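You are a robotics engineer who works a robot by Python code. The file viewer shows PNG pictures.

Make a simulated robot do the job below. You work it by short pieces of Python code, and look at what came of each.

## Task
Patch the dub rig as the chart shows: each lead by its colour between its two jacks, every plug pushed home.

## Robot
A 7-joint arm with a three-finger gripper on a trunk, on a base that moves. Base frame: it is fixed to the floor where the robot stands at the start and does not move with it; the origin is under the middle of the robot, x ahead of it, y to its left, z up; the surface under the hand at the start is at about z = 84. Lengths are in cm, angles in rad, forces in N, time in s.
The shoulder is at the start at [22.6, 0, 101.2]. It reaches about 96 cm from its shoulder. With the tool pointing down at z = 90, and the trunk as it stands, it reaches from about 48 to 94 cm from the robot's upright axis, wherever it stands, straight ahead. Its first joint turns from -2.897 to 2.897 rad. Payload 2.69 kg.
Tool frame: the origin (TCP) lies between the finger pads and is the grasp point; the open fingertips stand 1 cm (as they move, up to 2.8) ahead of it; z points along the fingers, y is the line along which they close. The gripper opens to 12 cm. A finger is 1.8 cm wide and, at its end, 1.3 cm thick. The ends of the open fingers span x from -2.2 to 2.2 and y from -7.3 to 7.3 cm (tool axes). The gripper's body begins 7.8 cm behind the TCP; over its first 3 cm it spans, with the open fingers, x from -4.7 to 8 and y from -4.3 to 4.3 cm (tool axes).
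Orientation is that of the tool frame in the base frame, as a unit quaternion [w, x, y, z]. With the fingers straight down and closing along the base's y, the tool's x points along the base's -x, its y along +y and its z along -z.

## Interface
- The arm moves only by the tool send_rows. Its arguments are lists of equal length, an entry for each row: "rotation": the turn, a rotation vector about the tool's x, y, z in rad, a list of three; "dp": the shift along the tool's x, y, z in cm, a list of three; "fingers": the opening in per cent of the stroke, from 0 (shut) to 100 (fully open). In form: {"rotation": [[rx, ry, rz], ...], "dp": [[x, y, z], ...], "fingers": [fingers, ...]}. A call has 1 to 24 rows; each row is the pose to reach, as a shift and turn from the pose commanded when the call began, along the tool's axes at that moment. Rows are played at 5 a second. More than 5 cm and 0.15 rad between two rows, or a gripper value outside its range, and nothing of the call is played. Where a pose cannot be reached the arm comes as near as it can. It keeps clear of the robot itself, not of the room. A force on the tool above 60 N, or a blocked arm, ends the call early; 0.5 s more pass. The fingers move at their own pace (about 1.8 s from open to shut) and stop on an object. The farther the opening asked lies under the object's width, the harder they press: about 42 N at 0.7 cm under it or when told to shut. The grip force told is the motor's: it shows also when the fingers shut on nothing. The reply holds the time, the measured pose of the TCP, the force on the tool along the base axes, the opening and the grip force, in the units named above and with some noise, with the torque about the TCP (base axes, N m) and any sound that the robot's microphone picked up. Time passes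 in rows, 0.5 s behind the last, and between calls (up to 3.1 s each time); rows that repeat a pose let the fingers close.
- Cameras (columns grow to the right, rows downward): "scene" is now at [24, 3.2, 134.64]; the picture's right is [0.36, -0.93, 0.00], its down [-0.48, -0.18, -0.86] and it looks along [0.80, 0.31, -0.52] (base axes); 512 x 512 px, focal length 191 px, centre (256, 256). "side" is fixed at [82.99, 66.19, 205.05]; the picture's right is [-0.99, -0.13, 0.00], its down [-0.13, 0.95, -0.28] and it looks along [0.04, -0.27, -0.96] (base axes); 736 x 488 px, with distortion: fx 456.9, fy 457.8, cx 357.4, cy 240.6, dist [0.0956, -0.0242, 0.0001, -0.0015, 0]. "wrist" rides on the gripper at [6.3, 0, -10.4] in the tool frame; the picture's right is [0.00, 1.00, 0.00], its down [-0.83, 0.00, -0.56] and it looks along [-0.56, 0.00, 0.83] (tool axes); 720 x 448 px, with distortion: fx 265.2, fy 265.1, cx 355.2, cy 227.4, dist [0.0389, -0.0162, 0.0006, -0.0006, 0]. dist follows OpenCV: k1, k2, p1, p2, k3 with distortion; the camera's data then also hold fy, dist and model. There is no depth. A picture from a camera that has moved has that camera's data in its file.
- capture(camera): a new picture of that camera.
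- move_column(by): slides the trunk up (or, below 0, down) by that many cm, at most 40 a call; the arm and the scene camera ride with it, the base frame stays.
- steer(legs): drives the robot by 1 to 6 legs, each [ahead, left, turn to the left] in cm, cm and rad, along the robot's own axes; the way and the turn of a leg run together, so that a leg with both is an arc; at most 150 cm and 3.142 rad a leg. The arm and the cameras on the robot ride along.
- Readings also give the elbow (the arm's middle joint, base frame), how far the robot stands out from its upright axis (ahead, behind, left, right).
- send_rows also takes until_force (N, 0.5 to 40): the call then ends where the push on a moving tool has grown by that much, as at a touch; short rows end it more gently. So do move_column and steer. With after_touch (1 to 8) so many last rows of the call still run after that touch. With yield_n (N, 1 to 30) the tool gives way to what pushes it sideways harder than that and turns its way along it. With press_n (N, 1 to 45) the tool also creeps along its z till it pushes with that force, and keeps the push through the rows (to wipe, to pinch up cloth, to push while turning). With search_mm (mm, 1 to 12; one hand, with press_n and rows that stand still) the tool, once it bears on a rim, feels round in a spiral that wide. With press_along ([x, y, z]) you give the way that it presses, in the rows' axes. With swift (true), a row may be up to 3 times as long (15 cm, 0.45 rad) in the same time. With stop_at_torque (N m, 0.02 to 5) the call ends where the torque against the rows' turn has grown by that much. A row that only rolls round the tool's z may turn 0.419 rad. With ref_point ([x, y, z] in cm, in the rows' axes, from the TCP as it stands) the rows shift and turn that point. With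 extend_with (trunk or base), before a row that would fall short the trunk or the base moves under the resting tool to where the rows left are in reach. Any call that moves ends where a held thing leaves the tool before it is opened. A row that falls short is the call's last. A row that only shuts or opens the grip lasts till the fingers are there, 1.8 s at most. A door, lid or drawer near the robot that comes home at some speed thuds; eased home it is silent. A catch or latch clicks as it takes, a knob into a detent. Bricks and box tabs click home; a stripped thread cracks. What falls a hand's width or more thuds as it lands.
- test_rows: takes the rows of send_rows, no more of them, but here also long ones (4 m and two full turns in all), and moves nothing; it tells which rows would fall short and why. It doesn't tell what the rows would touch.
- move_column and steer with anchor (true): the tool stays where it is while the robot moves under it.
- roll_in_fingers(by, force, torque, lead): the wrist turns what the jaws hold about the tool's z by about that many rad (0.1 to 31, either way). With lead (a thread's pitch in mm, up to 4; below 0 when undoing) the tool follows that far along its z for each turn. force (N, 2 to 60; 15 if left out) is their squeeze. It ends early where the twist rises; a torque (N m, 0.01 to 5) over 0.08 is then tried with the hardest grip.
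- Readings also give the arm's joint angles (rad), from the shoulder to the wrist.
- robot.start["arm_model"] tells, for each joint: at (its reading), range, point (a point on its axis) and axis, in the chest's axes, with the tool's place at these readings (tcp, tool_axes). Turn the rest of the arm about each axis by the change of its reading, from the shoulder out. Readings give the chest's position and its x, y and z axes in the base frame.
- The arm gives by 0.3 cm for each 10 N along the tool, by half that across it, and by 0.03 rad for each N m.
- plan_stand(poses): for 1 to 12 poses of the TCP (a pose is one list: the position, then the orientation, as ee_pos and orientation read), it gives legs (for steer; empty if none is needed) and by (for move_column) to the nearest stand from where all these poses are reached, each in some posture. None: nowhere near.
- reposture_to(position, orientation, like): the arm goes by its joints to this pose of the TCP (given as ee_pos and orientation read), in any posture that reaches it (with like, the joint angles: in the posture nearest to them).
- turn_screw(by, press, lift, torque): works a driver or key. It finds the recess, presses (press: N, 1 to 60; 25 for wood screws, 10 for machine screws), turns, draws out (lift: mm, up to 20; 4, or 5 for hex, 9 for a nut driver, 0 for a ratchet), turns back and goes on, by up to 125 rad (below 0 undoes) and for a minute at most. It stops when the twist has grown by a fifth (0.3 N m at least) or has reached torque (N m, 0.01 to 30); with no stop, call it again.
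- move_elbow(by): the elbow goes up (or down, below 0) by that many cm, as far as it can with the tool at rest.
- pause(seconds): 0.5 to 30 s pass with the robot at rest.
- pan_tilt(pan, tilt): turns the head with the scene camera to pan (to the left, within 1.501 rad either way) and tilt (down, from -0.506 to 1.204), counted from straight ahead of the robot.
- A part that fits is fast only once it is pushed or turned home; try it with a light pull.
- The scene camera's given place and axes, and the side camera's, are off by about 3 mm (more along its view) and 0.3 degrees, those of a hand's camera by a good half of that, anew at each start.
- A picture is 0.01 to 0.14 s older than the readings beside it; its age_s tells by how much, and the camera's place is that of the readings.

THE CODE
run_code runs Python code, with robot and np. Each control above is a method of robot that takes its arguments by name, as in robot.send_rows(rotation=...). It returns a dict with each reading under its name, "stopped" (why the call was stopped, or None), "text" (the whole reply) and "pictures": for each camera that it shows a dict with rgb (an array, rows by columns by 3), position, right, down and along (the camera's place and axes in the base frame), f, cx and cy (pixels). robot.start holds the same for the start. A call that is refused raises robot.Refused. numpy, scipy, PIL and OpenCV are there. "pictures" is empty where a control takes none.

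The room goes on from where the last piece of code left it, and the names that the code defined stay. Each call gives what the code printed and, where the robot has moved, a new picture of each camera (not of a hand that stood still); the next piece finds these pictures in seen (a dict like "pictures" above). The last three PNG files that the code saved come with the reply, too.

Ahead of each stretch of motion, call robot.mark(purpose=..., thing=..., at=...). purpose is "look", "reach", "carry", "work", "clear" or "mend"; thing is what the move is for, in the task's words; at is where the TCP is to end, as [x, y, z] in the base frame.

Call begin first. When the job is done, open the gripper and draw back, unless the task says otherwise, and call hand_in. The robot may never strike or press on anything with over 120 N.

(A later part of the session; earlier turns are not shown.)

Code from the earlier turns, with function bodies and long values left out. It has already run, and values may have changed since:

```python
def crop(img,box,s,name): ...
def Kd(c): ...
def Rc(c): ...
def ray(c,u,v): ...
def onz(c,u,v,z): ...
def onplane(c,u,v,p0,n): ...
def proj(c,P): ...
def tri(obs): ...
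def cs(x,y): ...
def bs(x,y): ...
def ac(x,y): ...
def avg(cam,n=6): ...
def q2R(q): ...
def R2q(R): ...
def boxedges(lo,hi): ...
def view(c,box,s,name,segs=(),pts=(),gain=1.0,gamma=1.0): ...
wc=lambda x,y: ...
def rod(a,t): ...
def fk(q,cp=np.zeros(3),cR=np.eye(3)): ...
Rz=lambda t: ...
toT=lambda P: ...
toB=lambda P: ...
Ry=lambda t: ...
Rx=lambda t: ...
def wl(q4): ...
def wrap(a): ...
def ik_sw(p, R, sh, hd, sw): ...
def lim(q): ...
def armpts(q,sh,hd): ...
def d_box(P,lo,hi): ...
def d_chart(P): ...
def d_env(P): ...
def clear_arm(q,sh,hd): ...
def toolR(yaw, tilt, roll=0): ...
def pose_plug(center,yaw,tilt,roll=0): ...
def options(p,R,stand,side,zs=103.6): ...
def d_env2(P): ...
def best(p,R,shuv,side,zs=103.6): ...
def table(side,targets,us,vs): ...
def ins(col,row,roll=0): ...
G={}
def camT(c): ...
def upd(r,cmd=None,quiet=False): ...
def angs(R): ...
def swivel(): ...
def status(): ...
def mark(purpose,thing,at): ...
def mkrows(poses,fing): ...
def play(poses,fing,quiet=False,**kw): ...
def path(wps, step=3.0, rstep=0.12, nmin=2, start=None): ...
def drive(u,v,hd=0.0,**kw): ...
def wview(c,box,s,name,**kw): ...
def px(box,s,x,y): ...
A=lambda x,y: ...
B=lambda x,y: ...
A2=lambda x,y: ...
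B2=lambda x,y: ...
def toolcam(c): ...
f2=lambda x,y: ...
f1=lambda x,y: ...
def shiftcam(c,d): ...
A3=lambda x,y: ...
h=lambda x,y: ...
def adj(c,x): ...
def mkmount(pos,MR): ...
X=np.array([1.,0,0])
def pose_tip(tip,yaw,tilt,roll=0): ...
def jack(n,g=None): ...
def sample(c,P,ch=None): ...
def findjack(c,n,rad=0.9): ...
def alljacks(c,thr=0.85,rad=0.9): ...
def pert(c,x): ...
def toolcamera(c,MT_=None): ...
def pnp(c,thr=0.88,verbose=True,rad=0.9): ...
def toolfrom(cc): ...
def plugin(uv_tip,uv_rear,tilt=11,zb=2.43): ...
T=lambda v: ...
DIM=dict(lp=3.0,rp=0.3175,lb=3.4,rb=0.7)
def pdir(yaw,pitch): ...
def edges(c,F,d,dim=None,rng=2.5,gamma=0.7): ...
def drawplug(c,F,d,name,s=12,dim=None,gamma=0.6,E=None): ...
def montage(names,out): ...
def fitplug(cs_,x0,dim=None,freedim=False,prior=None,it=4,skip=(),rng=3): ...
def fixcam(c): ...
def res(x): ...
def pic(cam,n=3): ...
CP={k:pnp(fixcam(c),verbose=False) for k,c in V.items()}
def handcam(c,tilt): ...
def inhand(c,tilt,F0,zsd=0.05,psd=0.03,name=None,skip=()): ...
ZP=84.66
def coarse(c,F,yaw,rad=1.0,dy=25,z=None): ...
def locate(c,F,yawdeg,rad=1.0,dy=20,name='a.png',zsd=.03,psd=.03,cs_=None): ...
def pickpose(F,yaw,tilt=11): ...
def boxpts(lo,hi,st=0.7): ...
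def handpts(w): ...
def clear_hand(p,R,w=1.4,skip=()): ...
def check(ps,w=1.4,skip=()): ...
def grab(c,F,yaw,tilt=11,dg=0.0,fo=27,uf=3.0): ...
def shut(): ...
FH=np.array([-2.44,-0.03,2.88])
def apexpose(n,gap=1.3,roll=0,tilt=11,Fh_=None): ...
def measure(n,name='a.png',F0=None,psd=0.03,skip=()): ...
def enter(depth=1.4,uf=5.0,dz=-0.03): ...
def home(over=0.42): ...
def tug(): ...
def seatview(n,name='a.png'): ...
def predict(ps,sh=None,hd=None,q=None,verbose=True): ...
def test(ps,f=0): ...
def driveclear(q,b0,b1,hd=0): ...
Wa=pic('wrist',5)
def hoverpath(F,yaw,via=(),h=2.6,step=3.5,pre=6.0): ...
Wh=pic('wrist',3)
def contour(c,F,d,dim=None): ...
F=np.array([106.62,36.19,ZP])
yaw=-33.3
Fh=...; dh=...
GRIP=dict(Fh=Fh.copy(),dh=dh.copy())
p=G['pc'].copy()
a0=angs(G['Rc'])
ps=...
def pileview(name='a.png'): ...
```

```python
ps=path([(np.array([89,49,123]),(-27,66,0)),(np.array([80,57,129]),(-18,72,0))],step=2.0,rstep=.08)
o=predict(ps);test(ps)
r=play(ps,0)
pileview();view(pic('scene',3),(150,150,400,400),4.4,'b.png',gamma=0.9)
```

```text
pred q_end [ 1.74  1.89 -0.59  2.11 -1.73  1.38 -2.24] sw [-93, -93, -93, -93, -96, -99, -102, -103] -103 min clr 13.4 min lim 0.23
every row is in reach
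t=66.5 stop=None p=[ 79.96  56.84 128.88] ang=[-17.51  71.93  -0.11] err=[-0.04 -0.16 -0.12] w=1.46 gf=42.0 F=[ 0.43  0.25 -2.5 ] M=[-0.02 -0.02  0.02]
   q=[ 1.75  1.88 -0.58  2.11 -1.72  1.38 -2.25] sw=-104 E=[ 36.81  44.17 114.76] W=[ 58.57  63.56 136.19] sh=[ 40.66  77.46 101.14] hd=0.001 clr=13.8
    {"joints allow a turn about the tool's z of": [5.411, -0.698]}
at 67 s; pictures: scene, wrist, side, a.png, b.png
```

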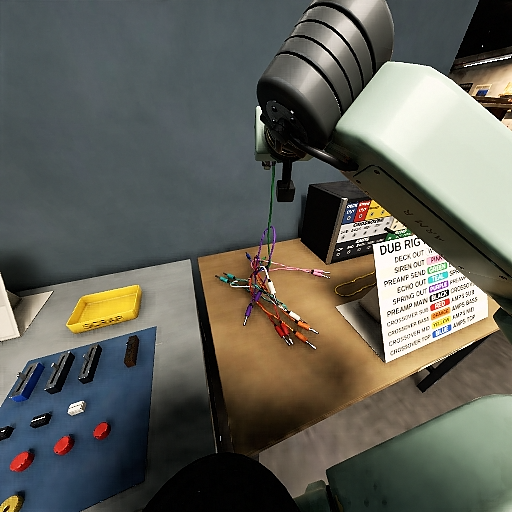

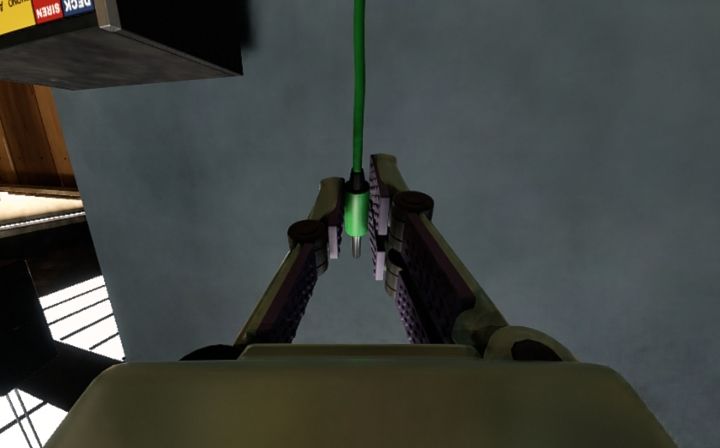

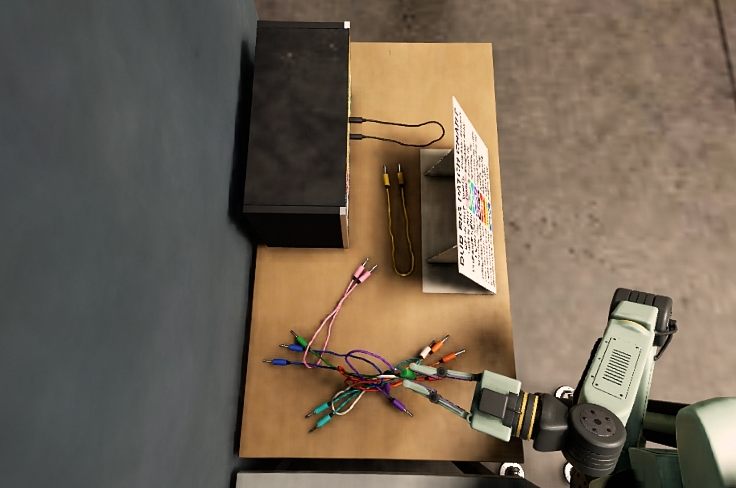

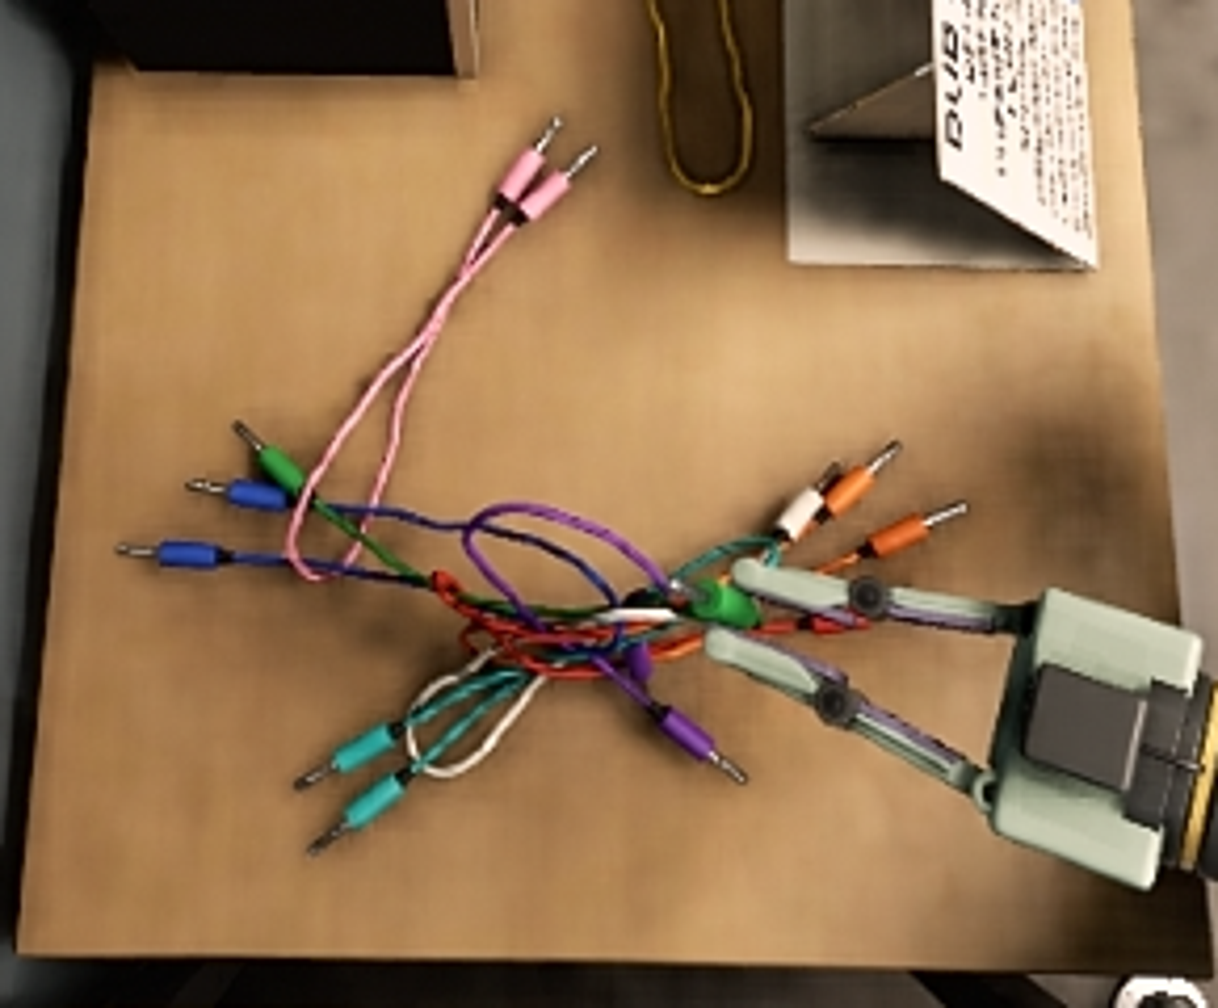

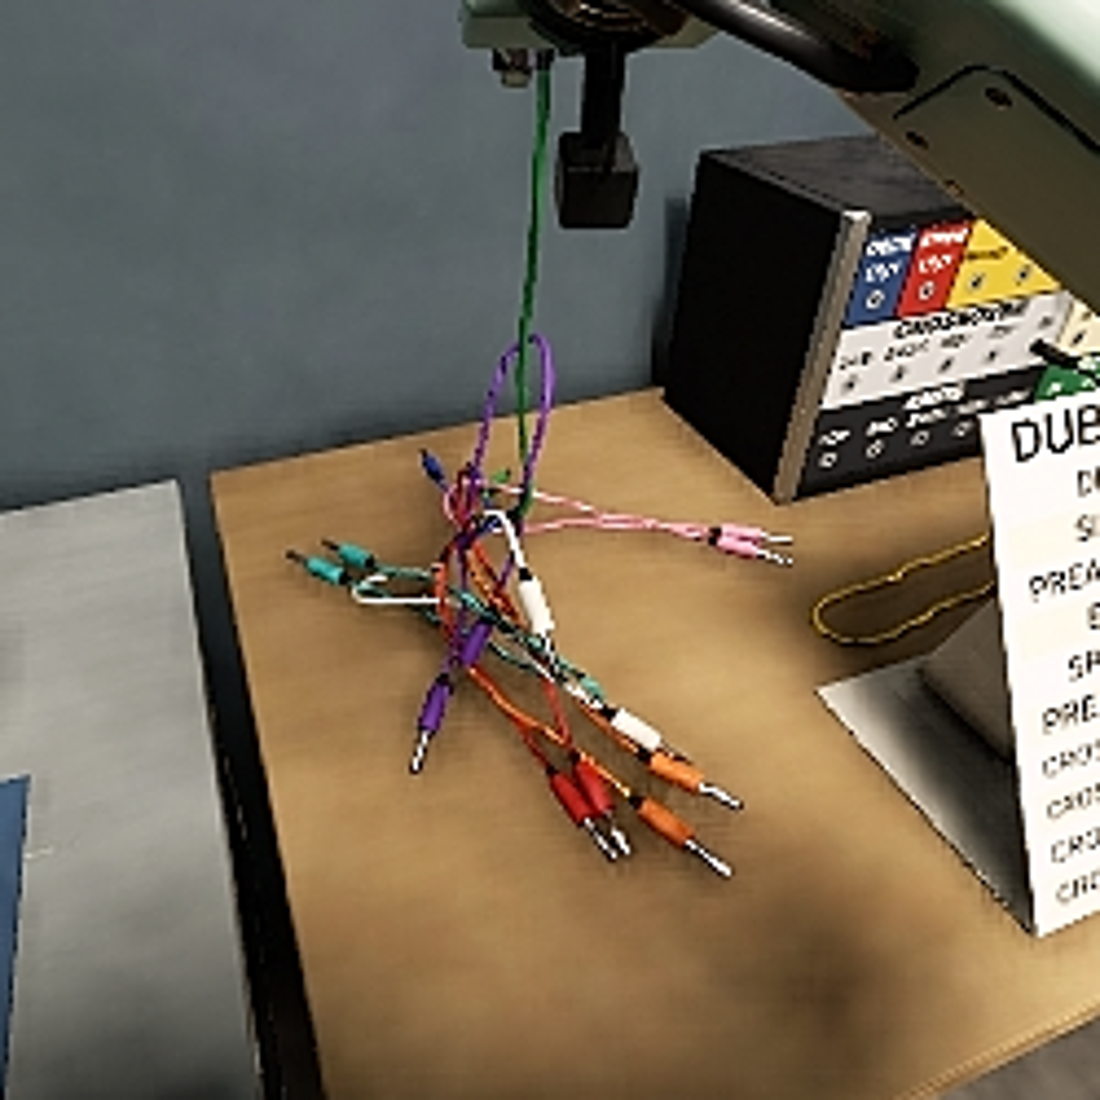

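```python
Cb=pic('scene',10);Sb=pic('side',10)
view(Cb,(220,215,320,325),11,'a.png',gamma=0.75)
view(Sb,(280,325,450,425),8,'b.png',gamma=0.7)
```

```text
at 67 s; pictures: a.png, b.png
```

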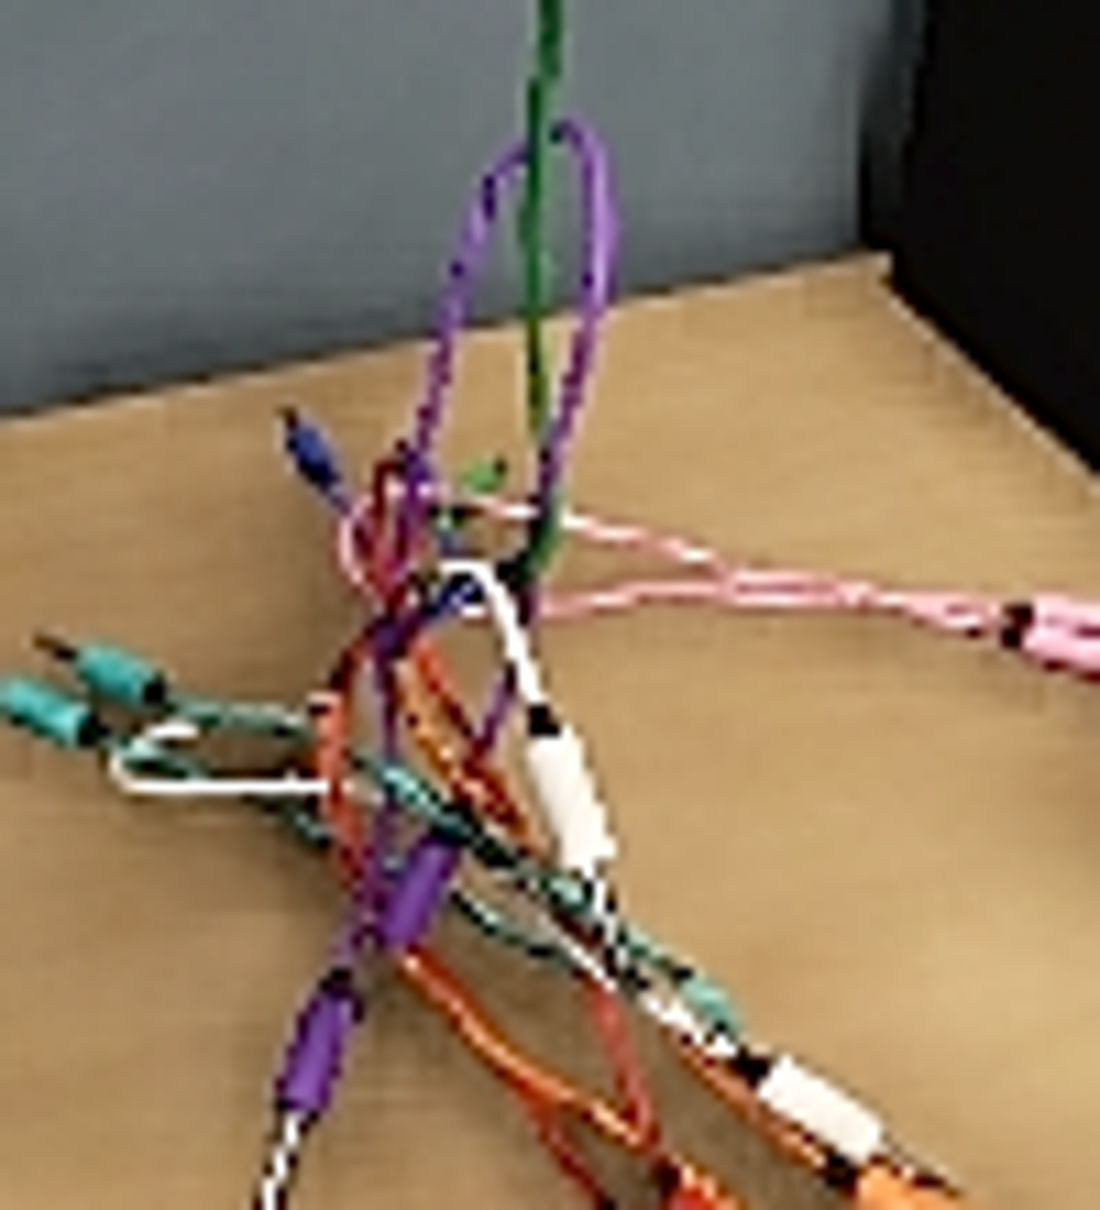

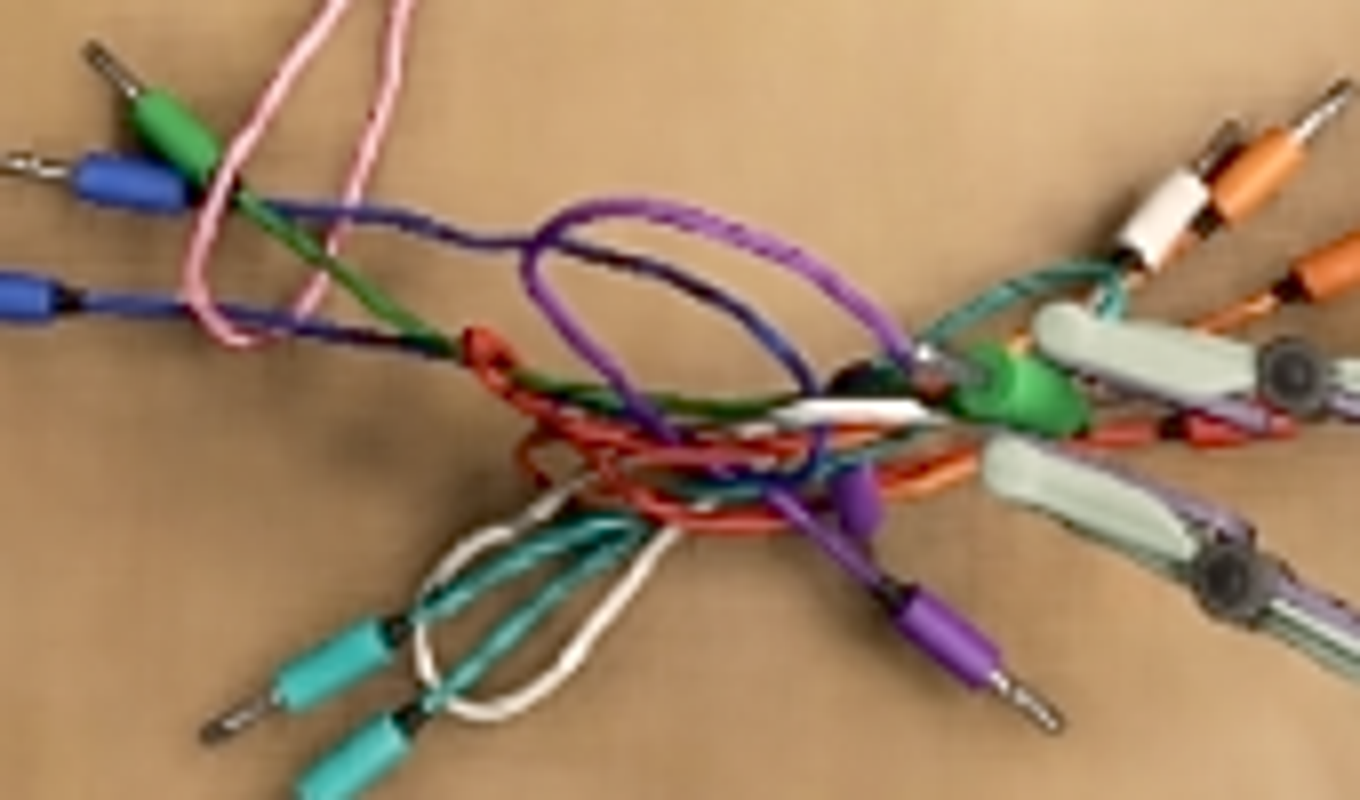

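```python
ps=path([(np.array([80,57,143]),(-18,90,0))],step=1.8,rstep=.08)
o=predict(ps);test(ps)
r=play(ps,0)
pileview();view(pic('scene',3),(170,130,400,380),4.6,'b.png',gamma=0.9)
```

```text
pred q_end [ 1.75  2.01 -0.52  1.92 -1.86  1.19 -2.26] sw [-103, -103, -103, -103, -103, -103, -103, -103, -103, -103] -103 min clr 13.8 min lim 0.15
every row is in reach
t=69.5 stop=None p=[ 79.86  56.86 142.88] ang=[-17.61  90.15  -0.1 ] err=[-0.14 -0.14 -0.12] w=1.46 gf=41.5 F=[ 0.02  0.2  -1.6 ] M=[-0.02  0.    0.02]
   q=[ 1.64  1.95 -0.47  1.92 -1.93  1.31 -2.31] sw=-112 E=[ 40.26  45.08 117.33] W=[ 57.44  63.94 142.97] sh=[ 40.69  77.43 101.15] hd=0.001 clr=13.8
    {"joints allow a turn about the tool's z of": [5.934, 0.0]}
at 71 s; pictures: scene, wrist, side, a.png, b.png
```

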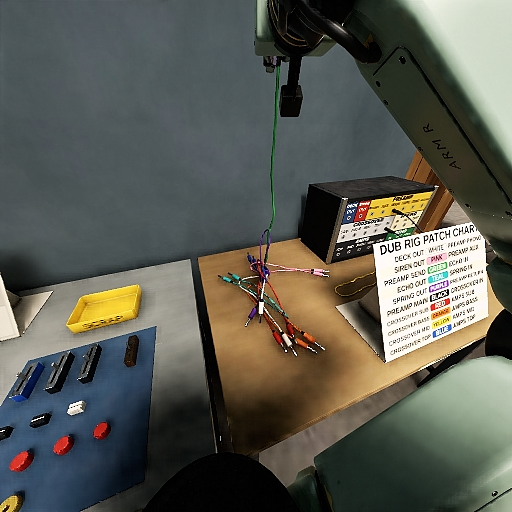

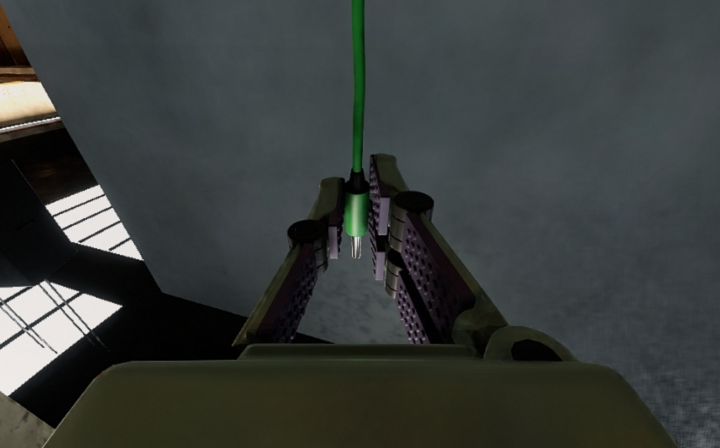

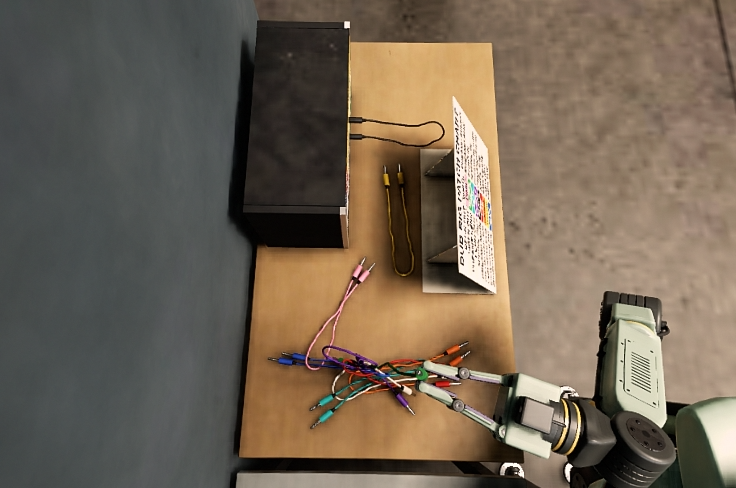

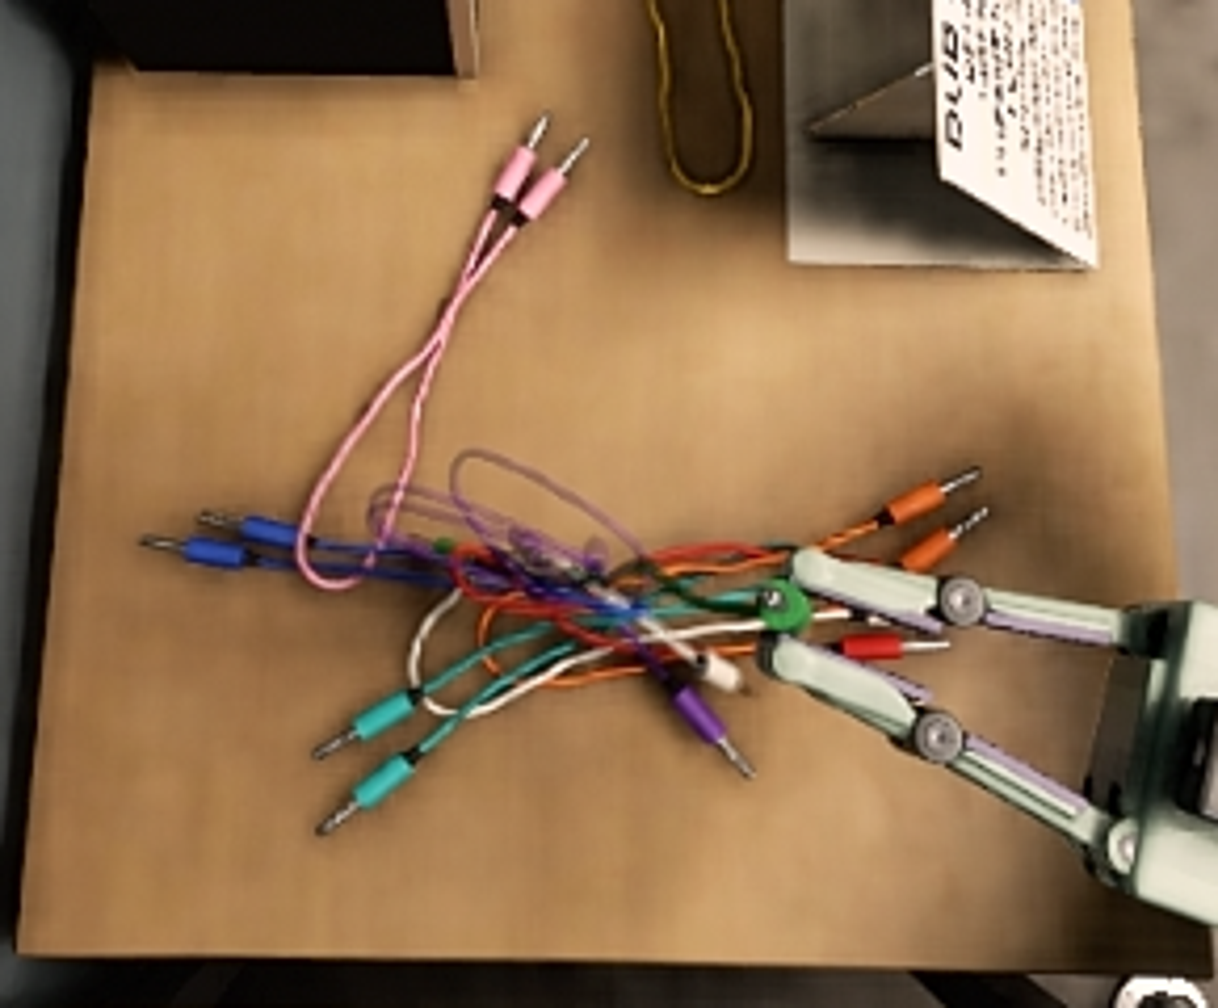

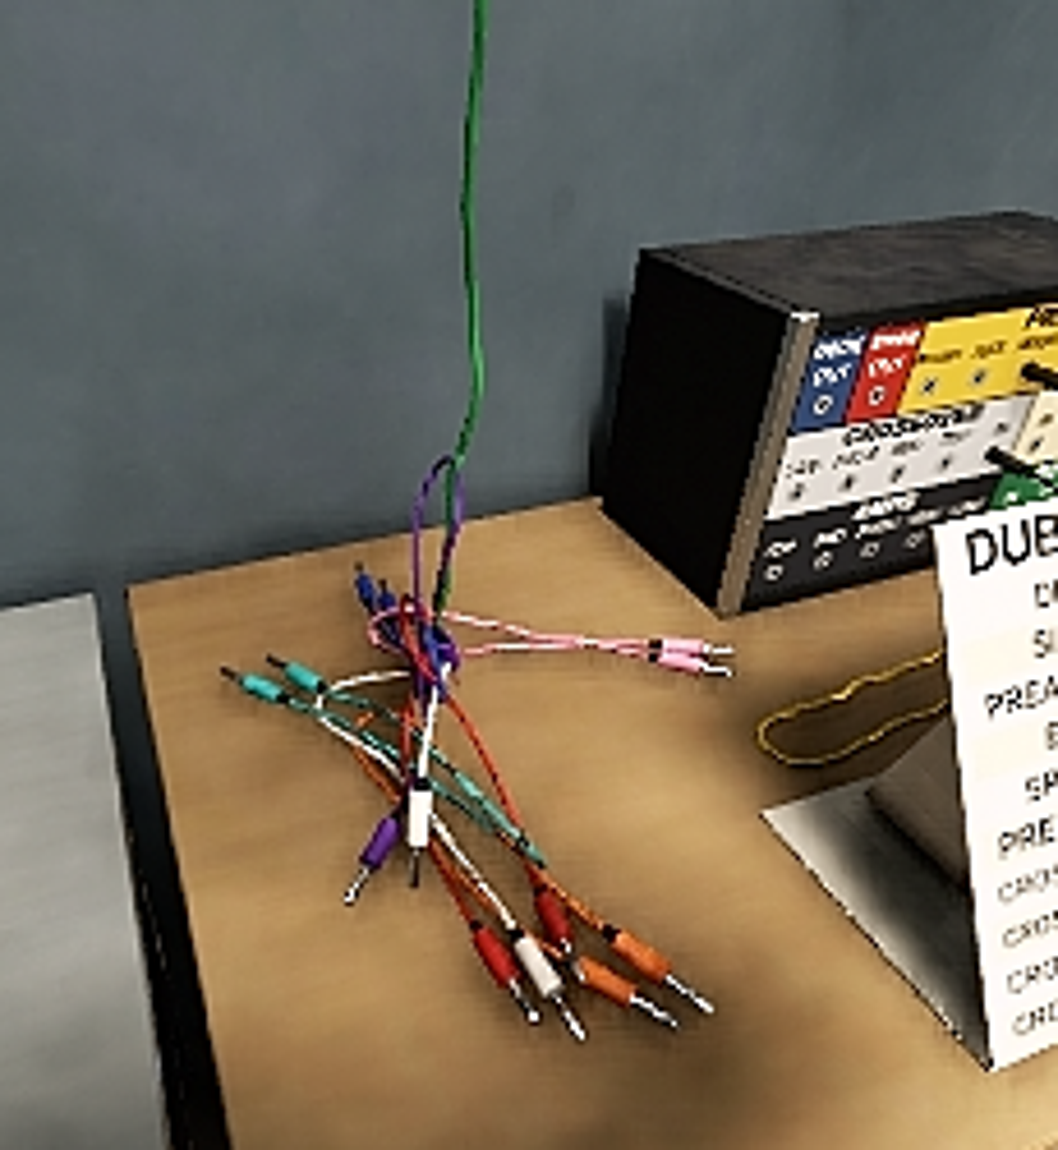

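```python
ps=path([(np.array([83,55,162]),(-20,112,0))],step=1.8,rstep=.08)
o=predict(ps);test(ps)
r=play(ps,0)
pileview();view(pic('scene',1),(170,100,400,380),4.2,'b.png',gamma=0.9)
```

```text
pred q_end [ 1.4   2.14 -0.51  1.46 -2.25  1.03 -2.43] sw [-111, -111, -111, -111, -111, -111, -115] -115 min clr 13.8 min lim 0.03
every row is in reach
t=73.7 stop=None p=[ 82.87  54.88 162.05] ang=[-19.59 112.25   0.14] err=[-0.13 -0.12  0.05] w=1.46 gf=42.7 F=[-0.04 -0.3   0.1 ] M=[ 0.03  0.02 -0.01]
   q=[ 1.26  2.07 -0.42  1.46 -2.35  1.13 -2.54] sw=-128 E=[ 51.4   49.2  121.17] W=[ 62.45  62.06 153.13] sh=[ 40.81  77.37 101.11] hd=0.001 clr=13.7
    {"joints allow a turn about the tool's z of": [5.934, 0.0]}
at 75 s; pictures: scene, wrist, side, a.png, b.png
```

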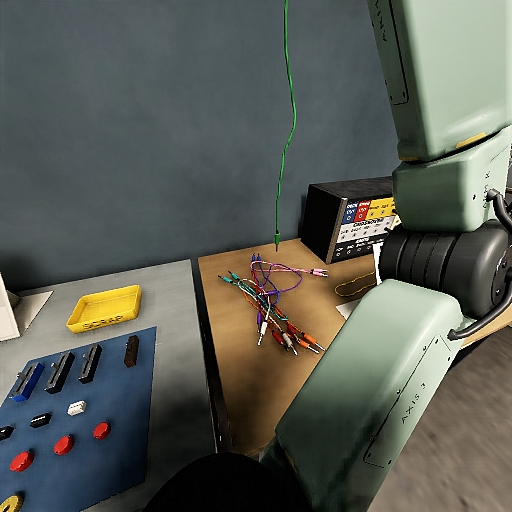

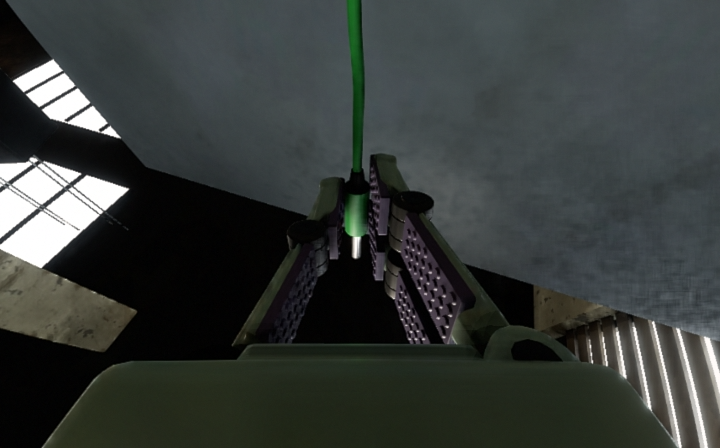

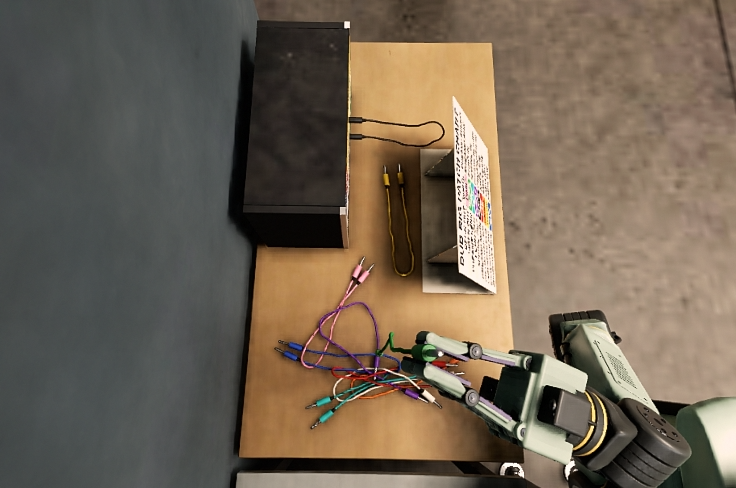

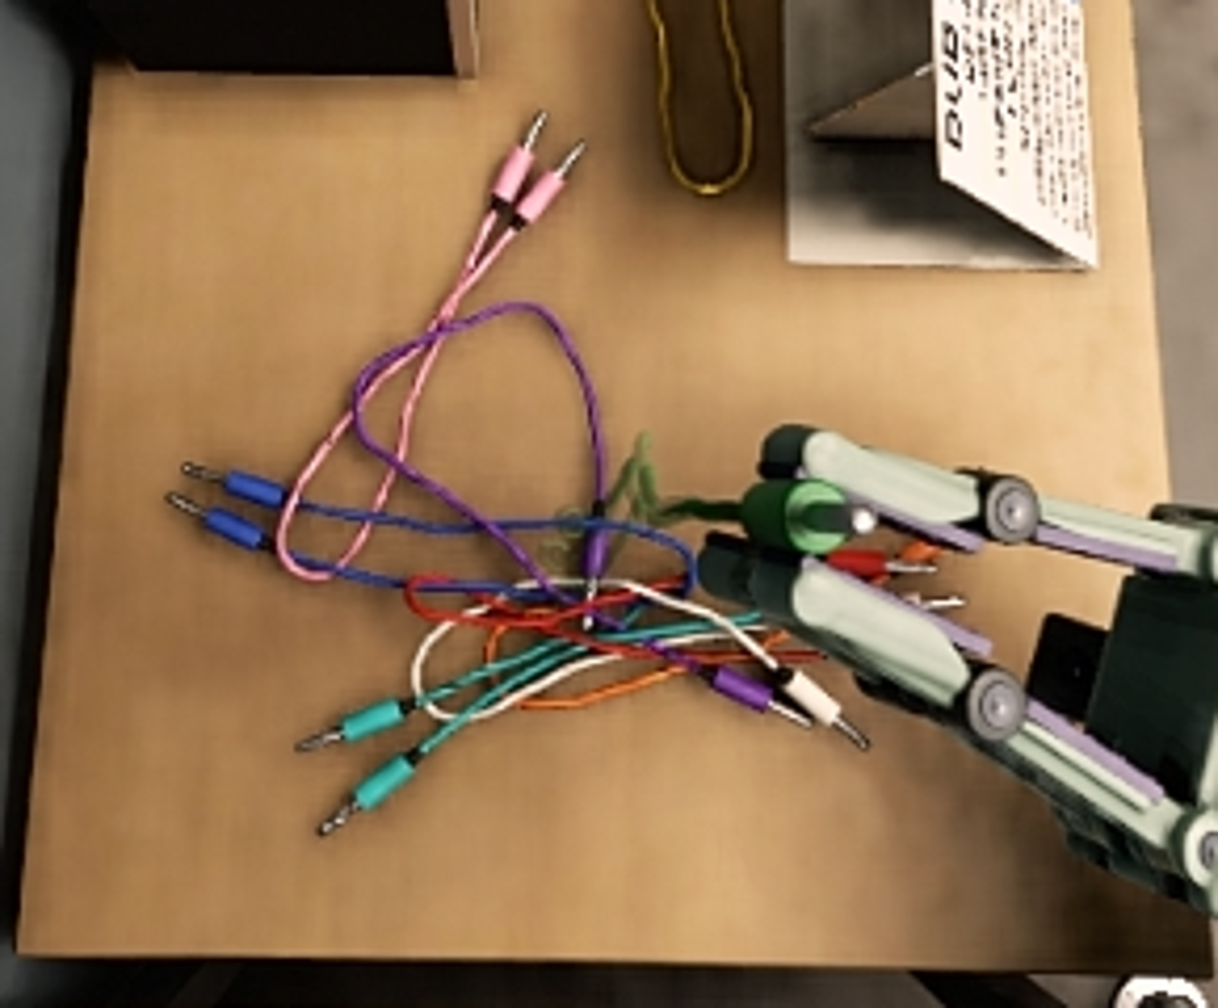

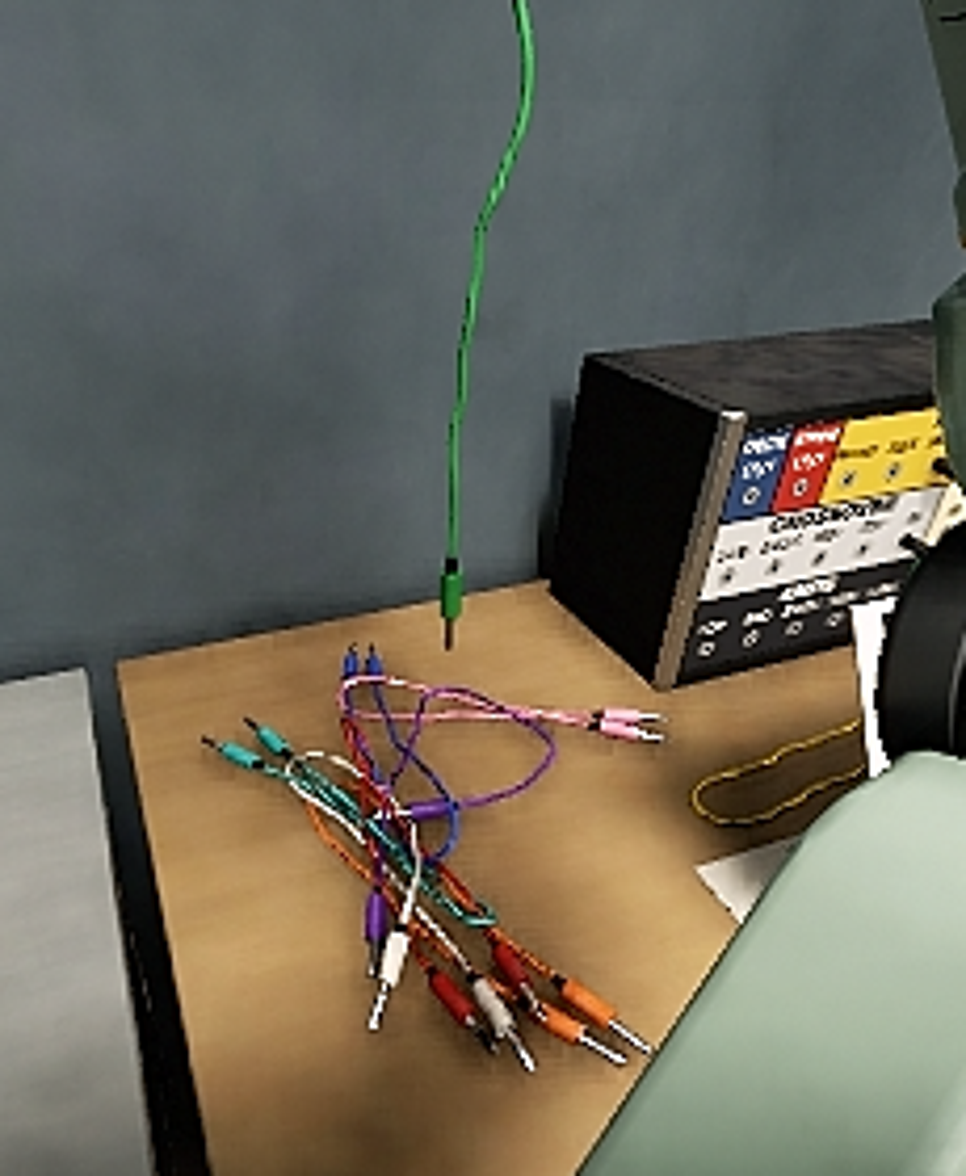

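```python
Cc=pic('scene',1);Sc=pic('side',1)
view(Cc,(240,200,320,280),8,'a.png');view(Sc,(350,320,430,400),8,'b.png')
o_,r_=ray(Cc,276.7,254.5)
for u in (82,84,86,88): print(o_+r_*(u-o_[0])/r_[0])
for uv in [(365,120),(385,122),(405,125),(420,124),(432,122),(443,130),(430,143),(410,142),(385,138)]: print(uv,onplane(Sc,*uv,(0,-3.4,0),np.array([0,1.,0])))
for xy in [(1260,315),(1320,355),(1380,410),(1438,468)]: print(onplane(Wa,*f2(*xy),(0,-3.4,0),np.array([0,1.,0])))
```

```text
[ 82.    53.59 103.96]
[ 84.    52.55 102.45]
[ 86.    51.51 100.95]
[88.   50.47 99.44]
(365, 120) [ 89.35  -3.4  105.3 ]
(385, 122) [ 84.42  -3.4  104.51]
(405, 125) [ 79.38  -3.4  103.22]
(420, 124) [ 75.74  -3.4  103.76]
(432, 122) [ 72.94  -3.4  104.73]
(443, 130) [ 69.58  -3.4  100.97]
(430, 143) [71.8  -3.4  94.18]
(410, 142) [77.18 -3.4  94.62]
(385, 138) [83.96 -3.4  96.6 ]
[ 89.63  -3.4  104.99]
[ 83.86  -3.4  102.78]
[77.95 -3.4  99.5 ]
[72.4  -3.4  96.21]
at 77 s; pictures: a.png, b.png
```

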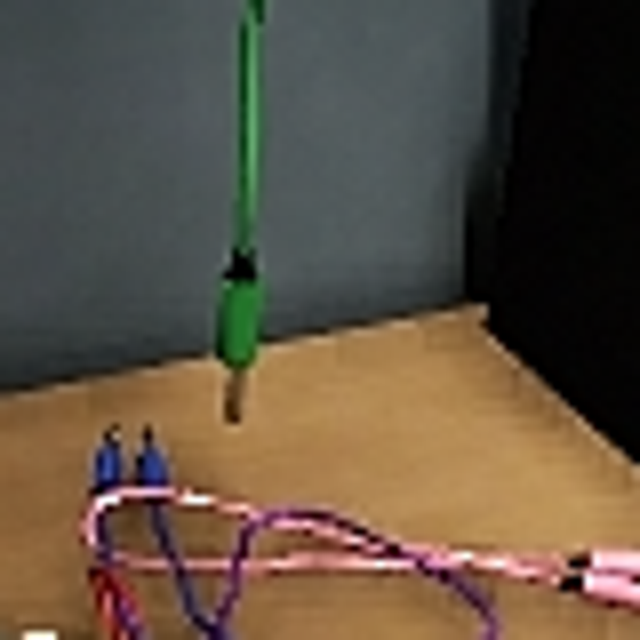

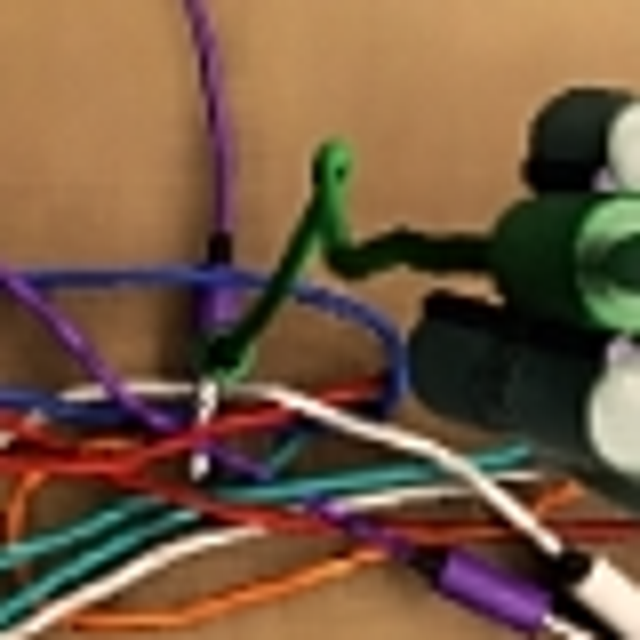

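```python
def drive2(pts,**kw):
    b=G['base'].copy();legs=[]
    for u,v in pts:
        d=Rz(-G['hd'])[:2,:2]@(np.array([u,v])-b);legs.append([float(d[0]),float(d[1]),0.0]);b=np.array([u,v])
    r=robot.steer(legs=legs,**kw);upd(r);return r
driveclear(G['q'],G['base'],(10,18));driveclear(G['q'],(10,18),(11,-13))
mark('carry','green lead, to the rig',(76,-35.5,162))
r=drive2([(10,18),(11,-13)])
```

```text
drive clearance arm/hand [13.67 38.62]
drive clearance arm/hand [18.05 38.69]
t=86.1 stop=None p=[ 76.57 -34.34 162.05] ang=[-18.92 112.31   0.1 ] err=[0. 0. 0.] w=1.46 gf=42.1 F=[-0.17  0.22 -1.3 ] M=[-0.    0.05 -0.02]
   q=[ 1.15  2.03 -0.35  1.46 -2.43  1.2  -2.62] sw=-137 E=[ 48.32 -39.77 120.08] W=[ 56.05 -27.3  153.15] sh=[ 34.2  -12.36 101.16] hd=0.019 clr=17.7
at 86 s; pictures: scene, wrist, side
```

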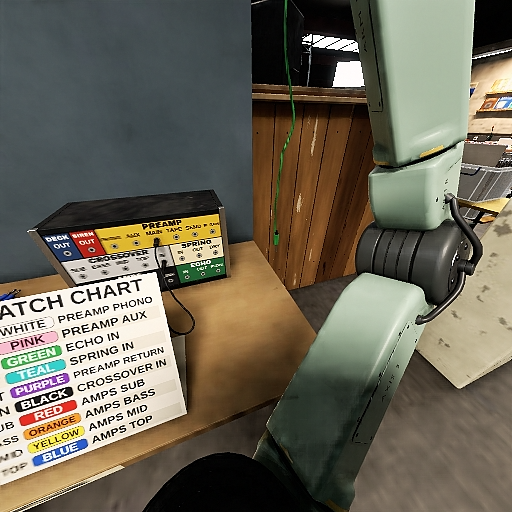

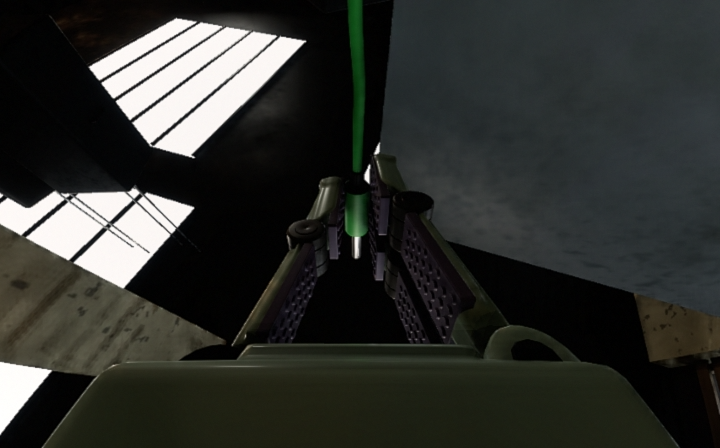

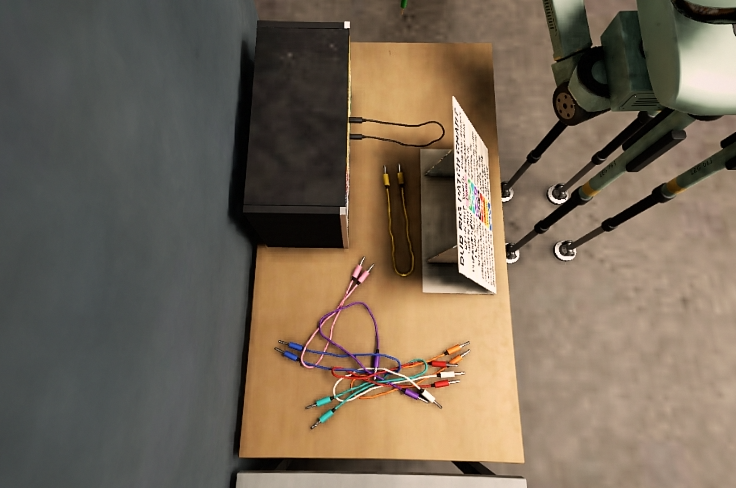

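```python
def inspose(n,gap=1.3,roll=0):
    dh=GRIP['dh'];tilt=np.degrees(np.arctan2(dh[2],-dh[0]));R=toolR(0,np.radians(tilt),np.radians(roll))
    return jack(n)-gap*X-R@(GRIP['Fh']+DIM['lp']*dh),(0,float(tilt),roll)
pt,at=inspose('b6',roll=-10);print(pt,at)
full=path([(np.array([81.5,-33.5,149]),(-15,100,0)),(np.array([77,-33,135]),(-8,80,0)),(np.array([73.5,-29,121]),(5,55,0)),(np.array([75,-20,107]),(15,30,0)),(np.array([81,-12.5,96]),(8,17,-6)),(pt,at)],step=2.8,rstep=.1)
check(full);o=predict(full);test(full)
for (p_,R_),x in list(zip(full,o))[::3]: print(p_,armpts(x[0],G['sh'],G['hd'])[0],round(np.degrees(x[1])),round(x[2],1))
```

```text
[85.96 -9.35 90.64] (0, 14.053355559326913, -10)
n 32 {'rig': (4.7, 31), 'chart': (5.7, 26), 'm5': (3.9, 31), 't5': (5.1, 31), 'wrist-chart': 12.1}
pred q_end [ 0.86  1.34 -1.06  1.9  -1.76  1.84 -2.19] sw [-137, -134, -141, -146, -132, -120, -119] -119 min clr 4.5 min lim 0.03
every row is in reach
every row is in reach
[ 77.23 -34.27 161.12] [ 48.75 -39.96 119.47] -137 17.7
[ 80.68 -33.78 154.22] [ 49.72 -41.49 115.97] -134 17.7
[ 81.14 -33.39 146.12] [ 49.33 -43.35 112.1 ] -135 17.5
[ 78.24 -33.17 138.45] [ 47.12 -45.23 108.98] -140 17.1
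[ 75.65 -32.33 130.71] [ 45.76 -46.3  105.99] -144 16.1
[ 73.66 -29.86 123.16] [ 46.14 -46.43 103.47] -146 14.0
[ 73.73 -26.22 115.83] [ 47.37 -46.04 102.  ] -138 12.4
[ 74.61 -21.5  109.16] [ 50.37 -44.72 101.06] -129 11.1
[ 76.62 -17.   102.63] [ 53.88 -42.68  99.65] -122 9.6
[ 80.52 -12.92  96.67] [ 57.28 -39.96  97.42] -119 7.4
[85.19 -9.75 91.36] [ 59.74 -37.17  94.78] -119 4.8
at 90 s; pictures: scene, wrist, side
```

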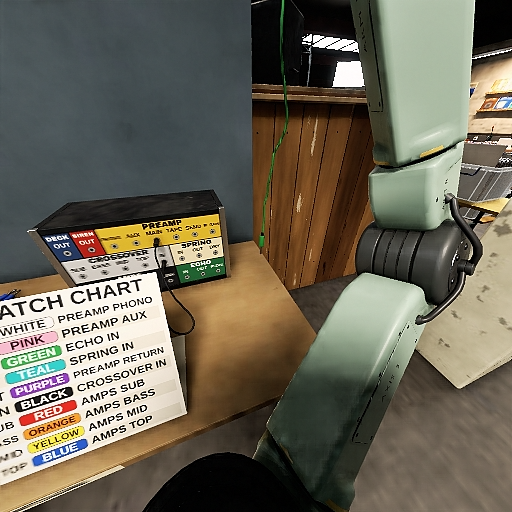

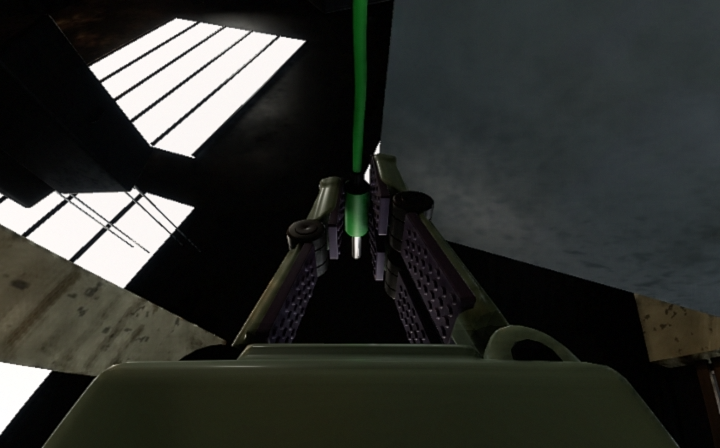

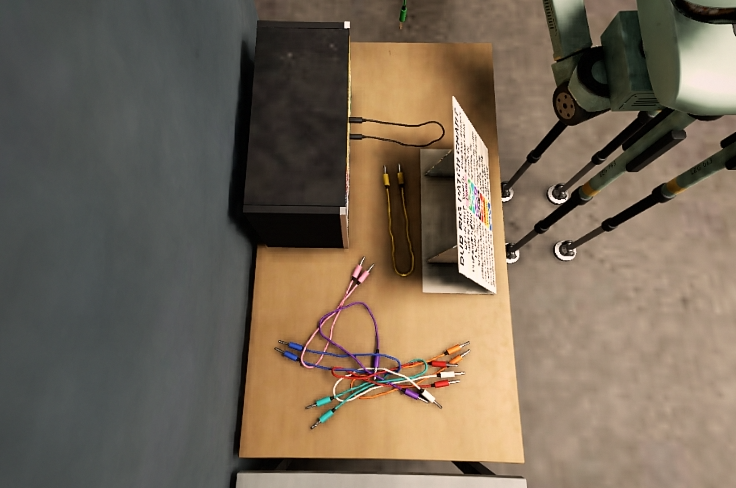

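```python
ps=path([(np.array([81,-31.5,149]),(-15,100,0)),(np.array([77,-31.5,135]),(-8,80,0)),(np.array([73.5,-28.5,122]),(4,57,0))],step=2.6,rstep=.1)
mark('carry','green lead, first plug to ECHO IN',pt)
r=play(ps,0)
def rightview(name='a.png'):
    view(pic('side',2),(325,0,505,200),6,name,gamma=0.8)
rightview();view(pic('scene',1),(120,160,340,400),4.5,'b.png',gamma=0.9)
```

```text
t=94.2 stop=None p=[ 73.48 -28.45 121.91] ang=[ 3.97 56.88  0.1 ] err=[-0.02  0.05 -0.09] w=1.46 gf=42.0 F=[-0.75 -0.41 -0.9 ] M=[-0.02  0.01 -0.01]
   q=[ 1.45  1.63 -0.48  2.07 -1.55  1.67 -2.56] sw=-131 E=[ 40.85 -47.57 106.04] W=[ 53.9  -29.78 134.71] sh=[ 34.18 -12.4  100.9 ] hd=0.021 clr=17.3
    {"joints allow a turn about the tool's z of": [5.585, -0.349]}
at 95 s; pictures: scene, wrist, side, a.png, b.png
```

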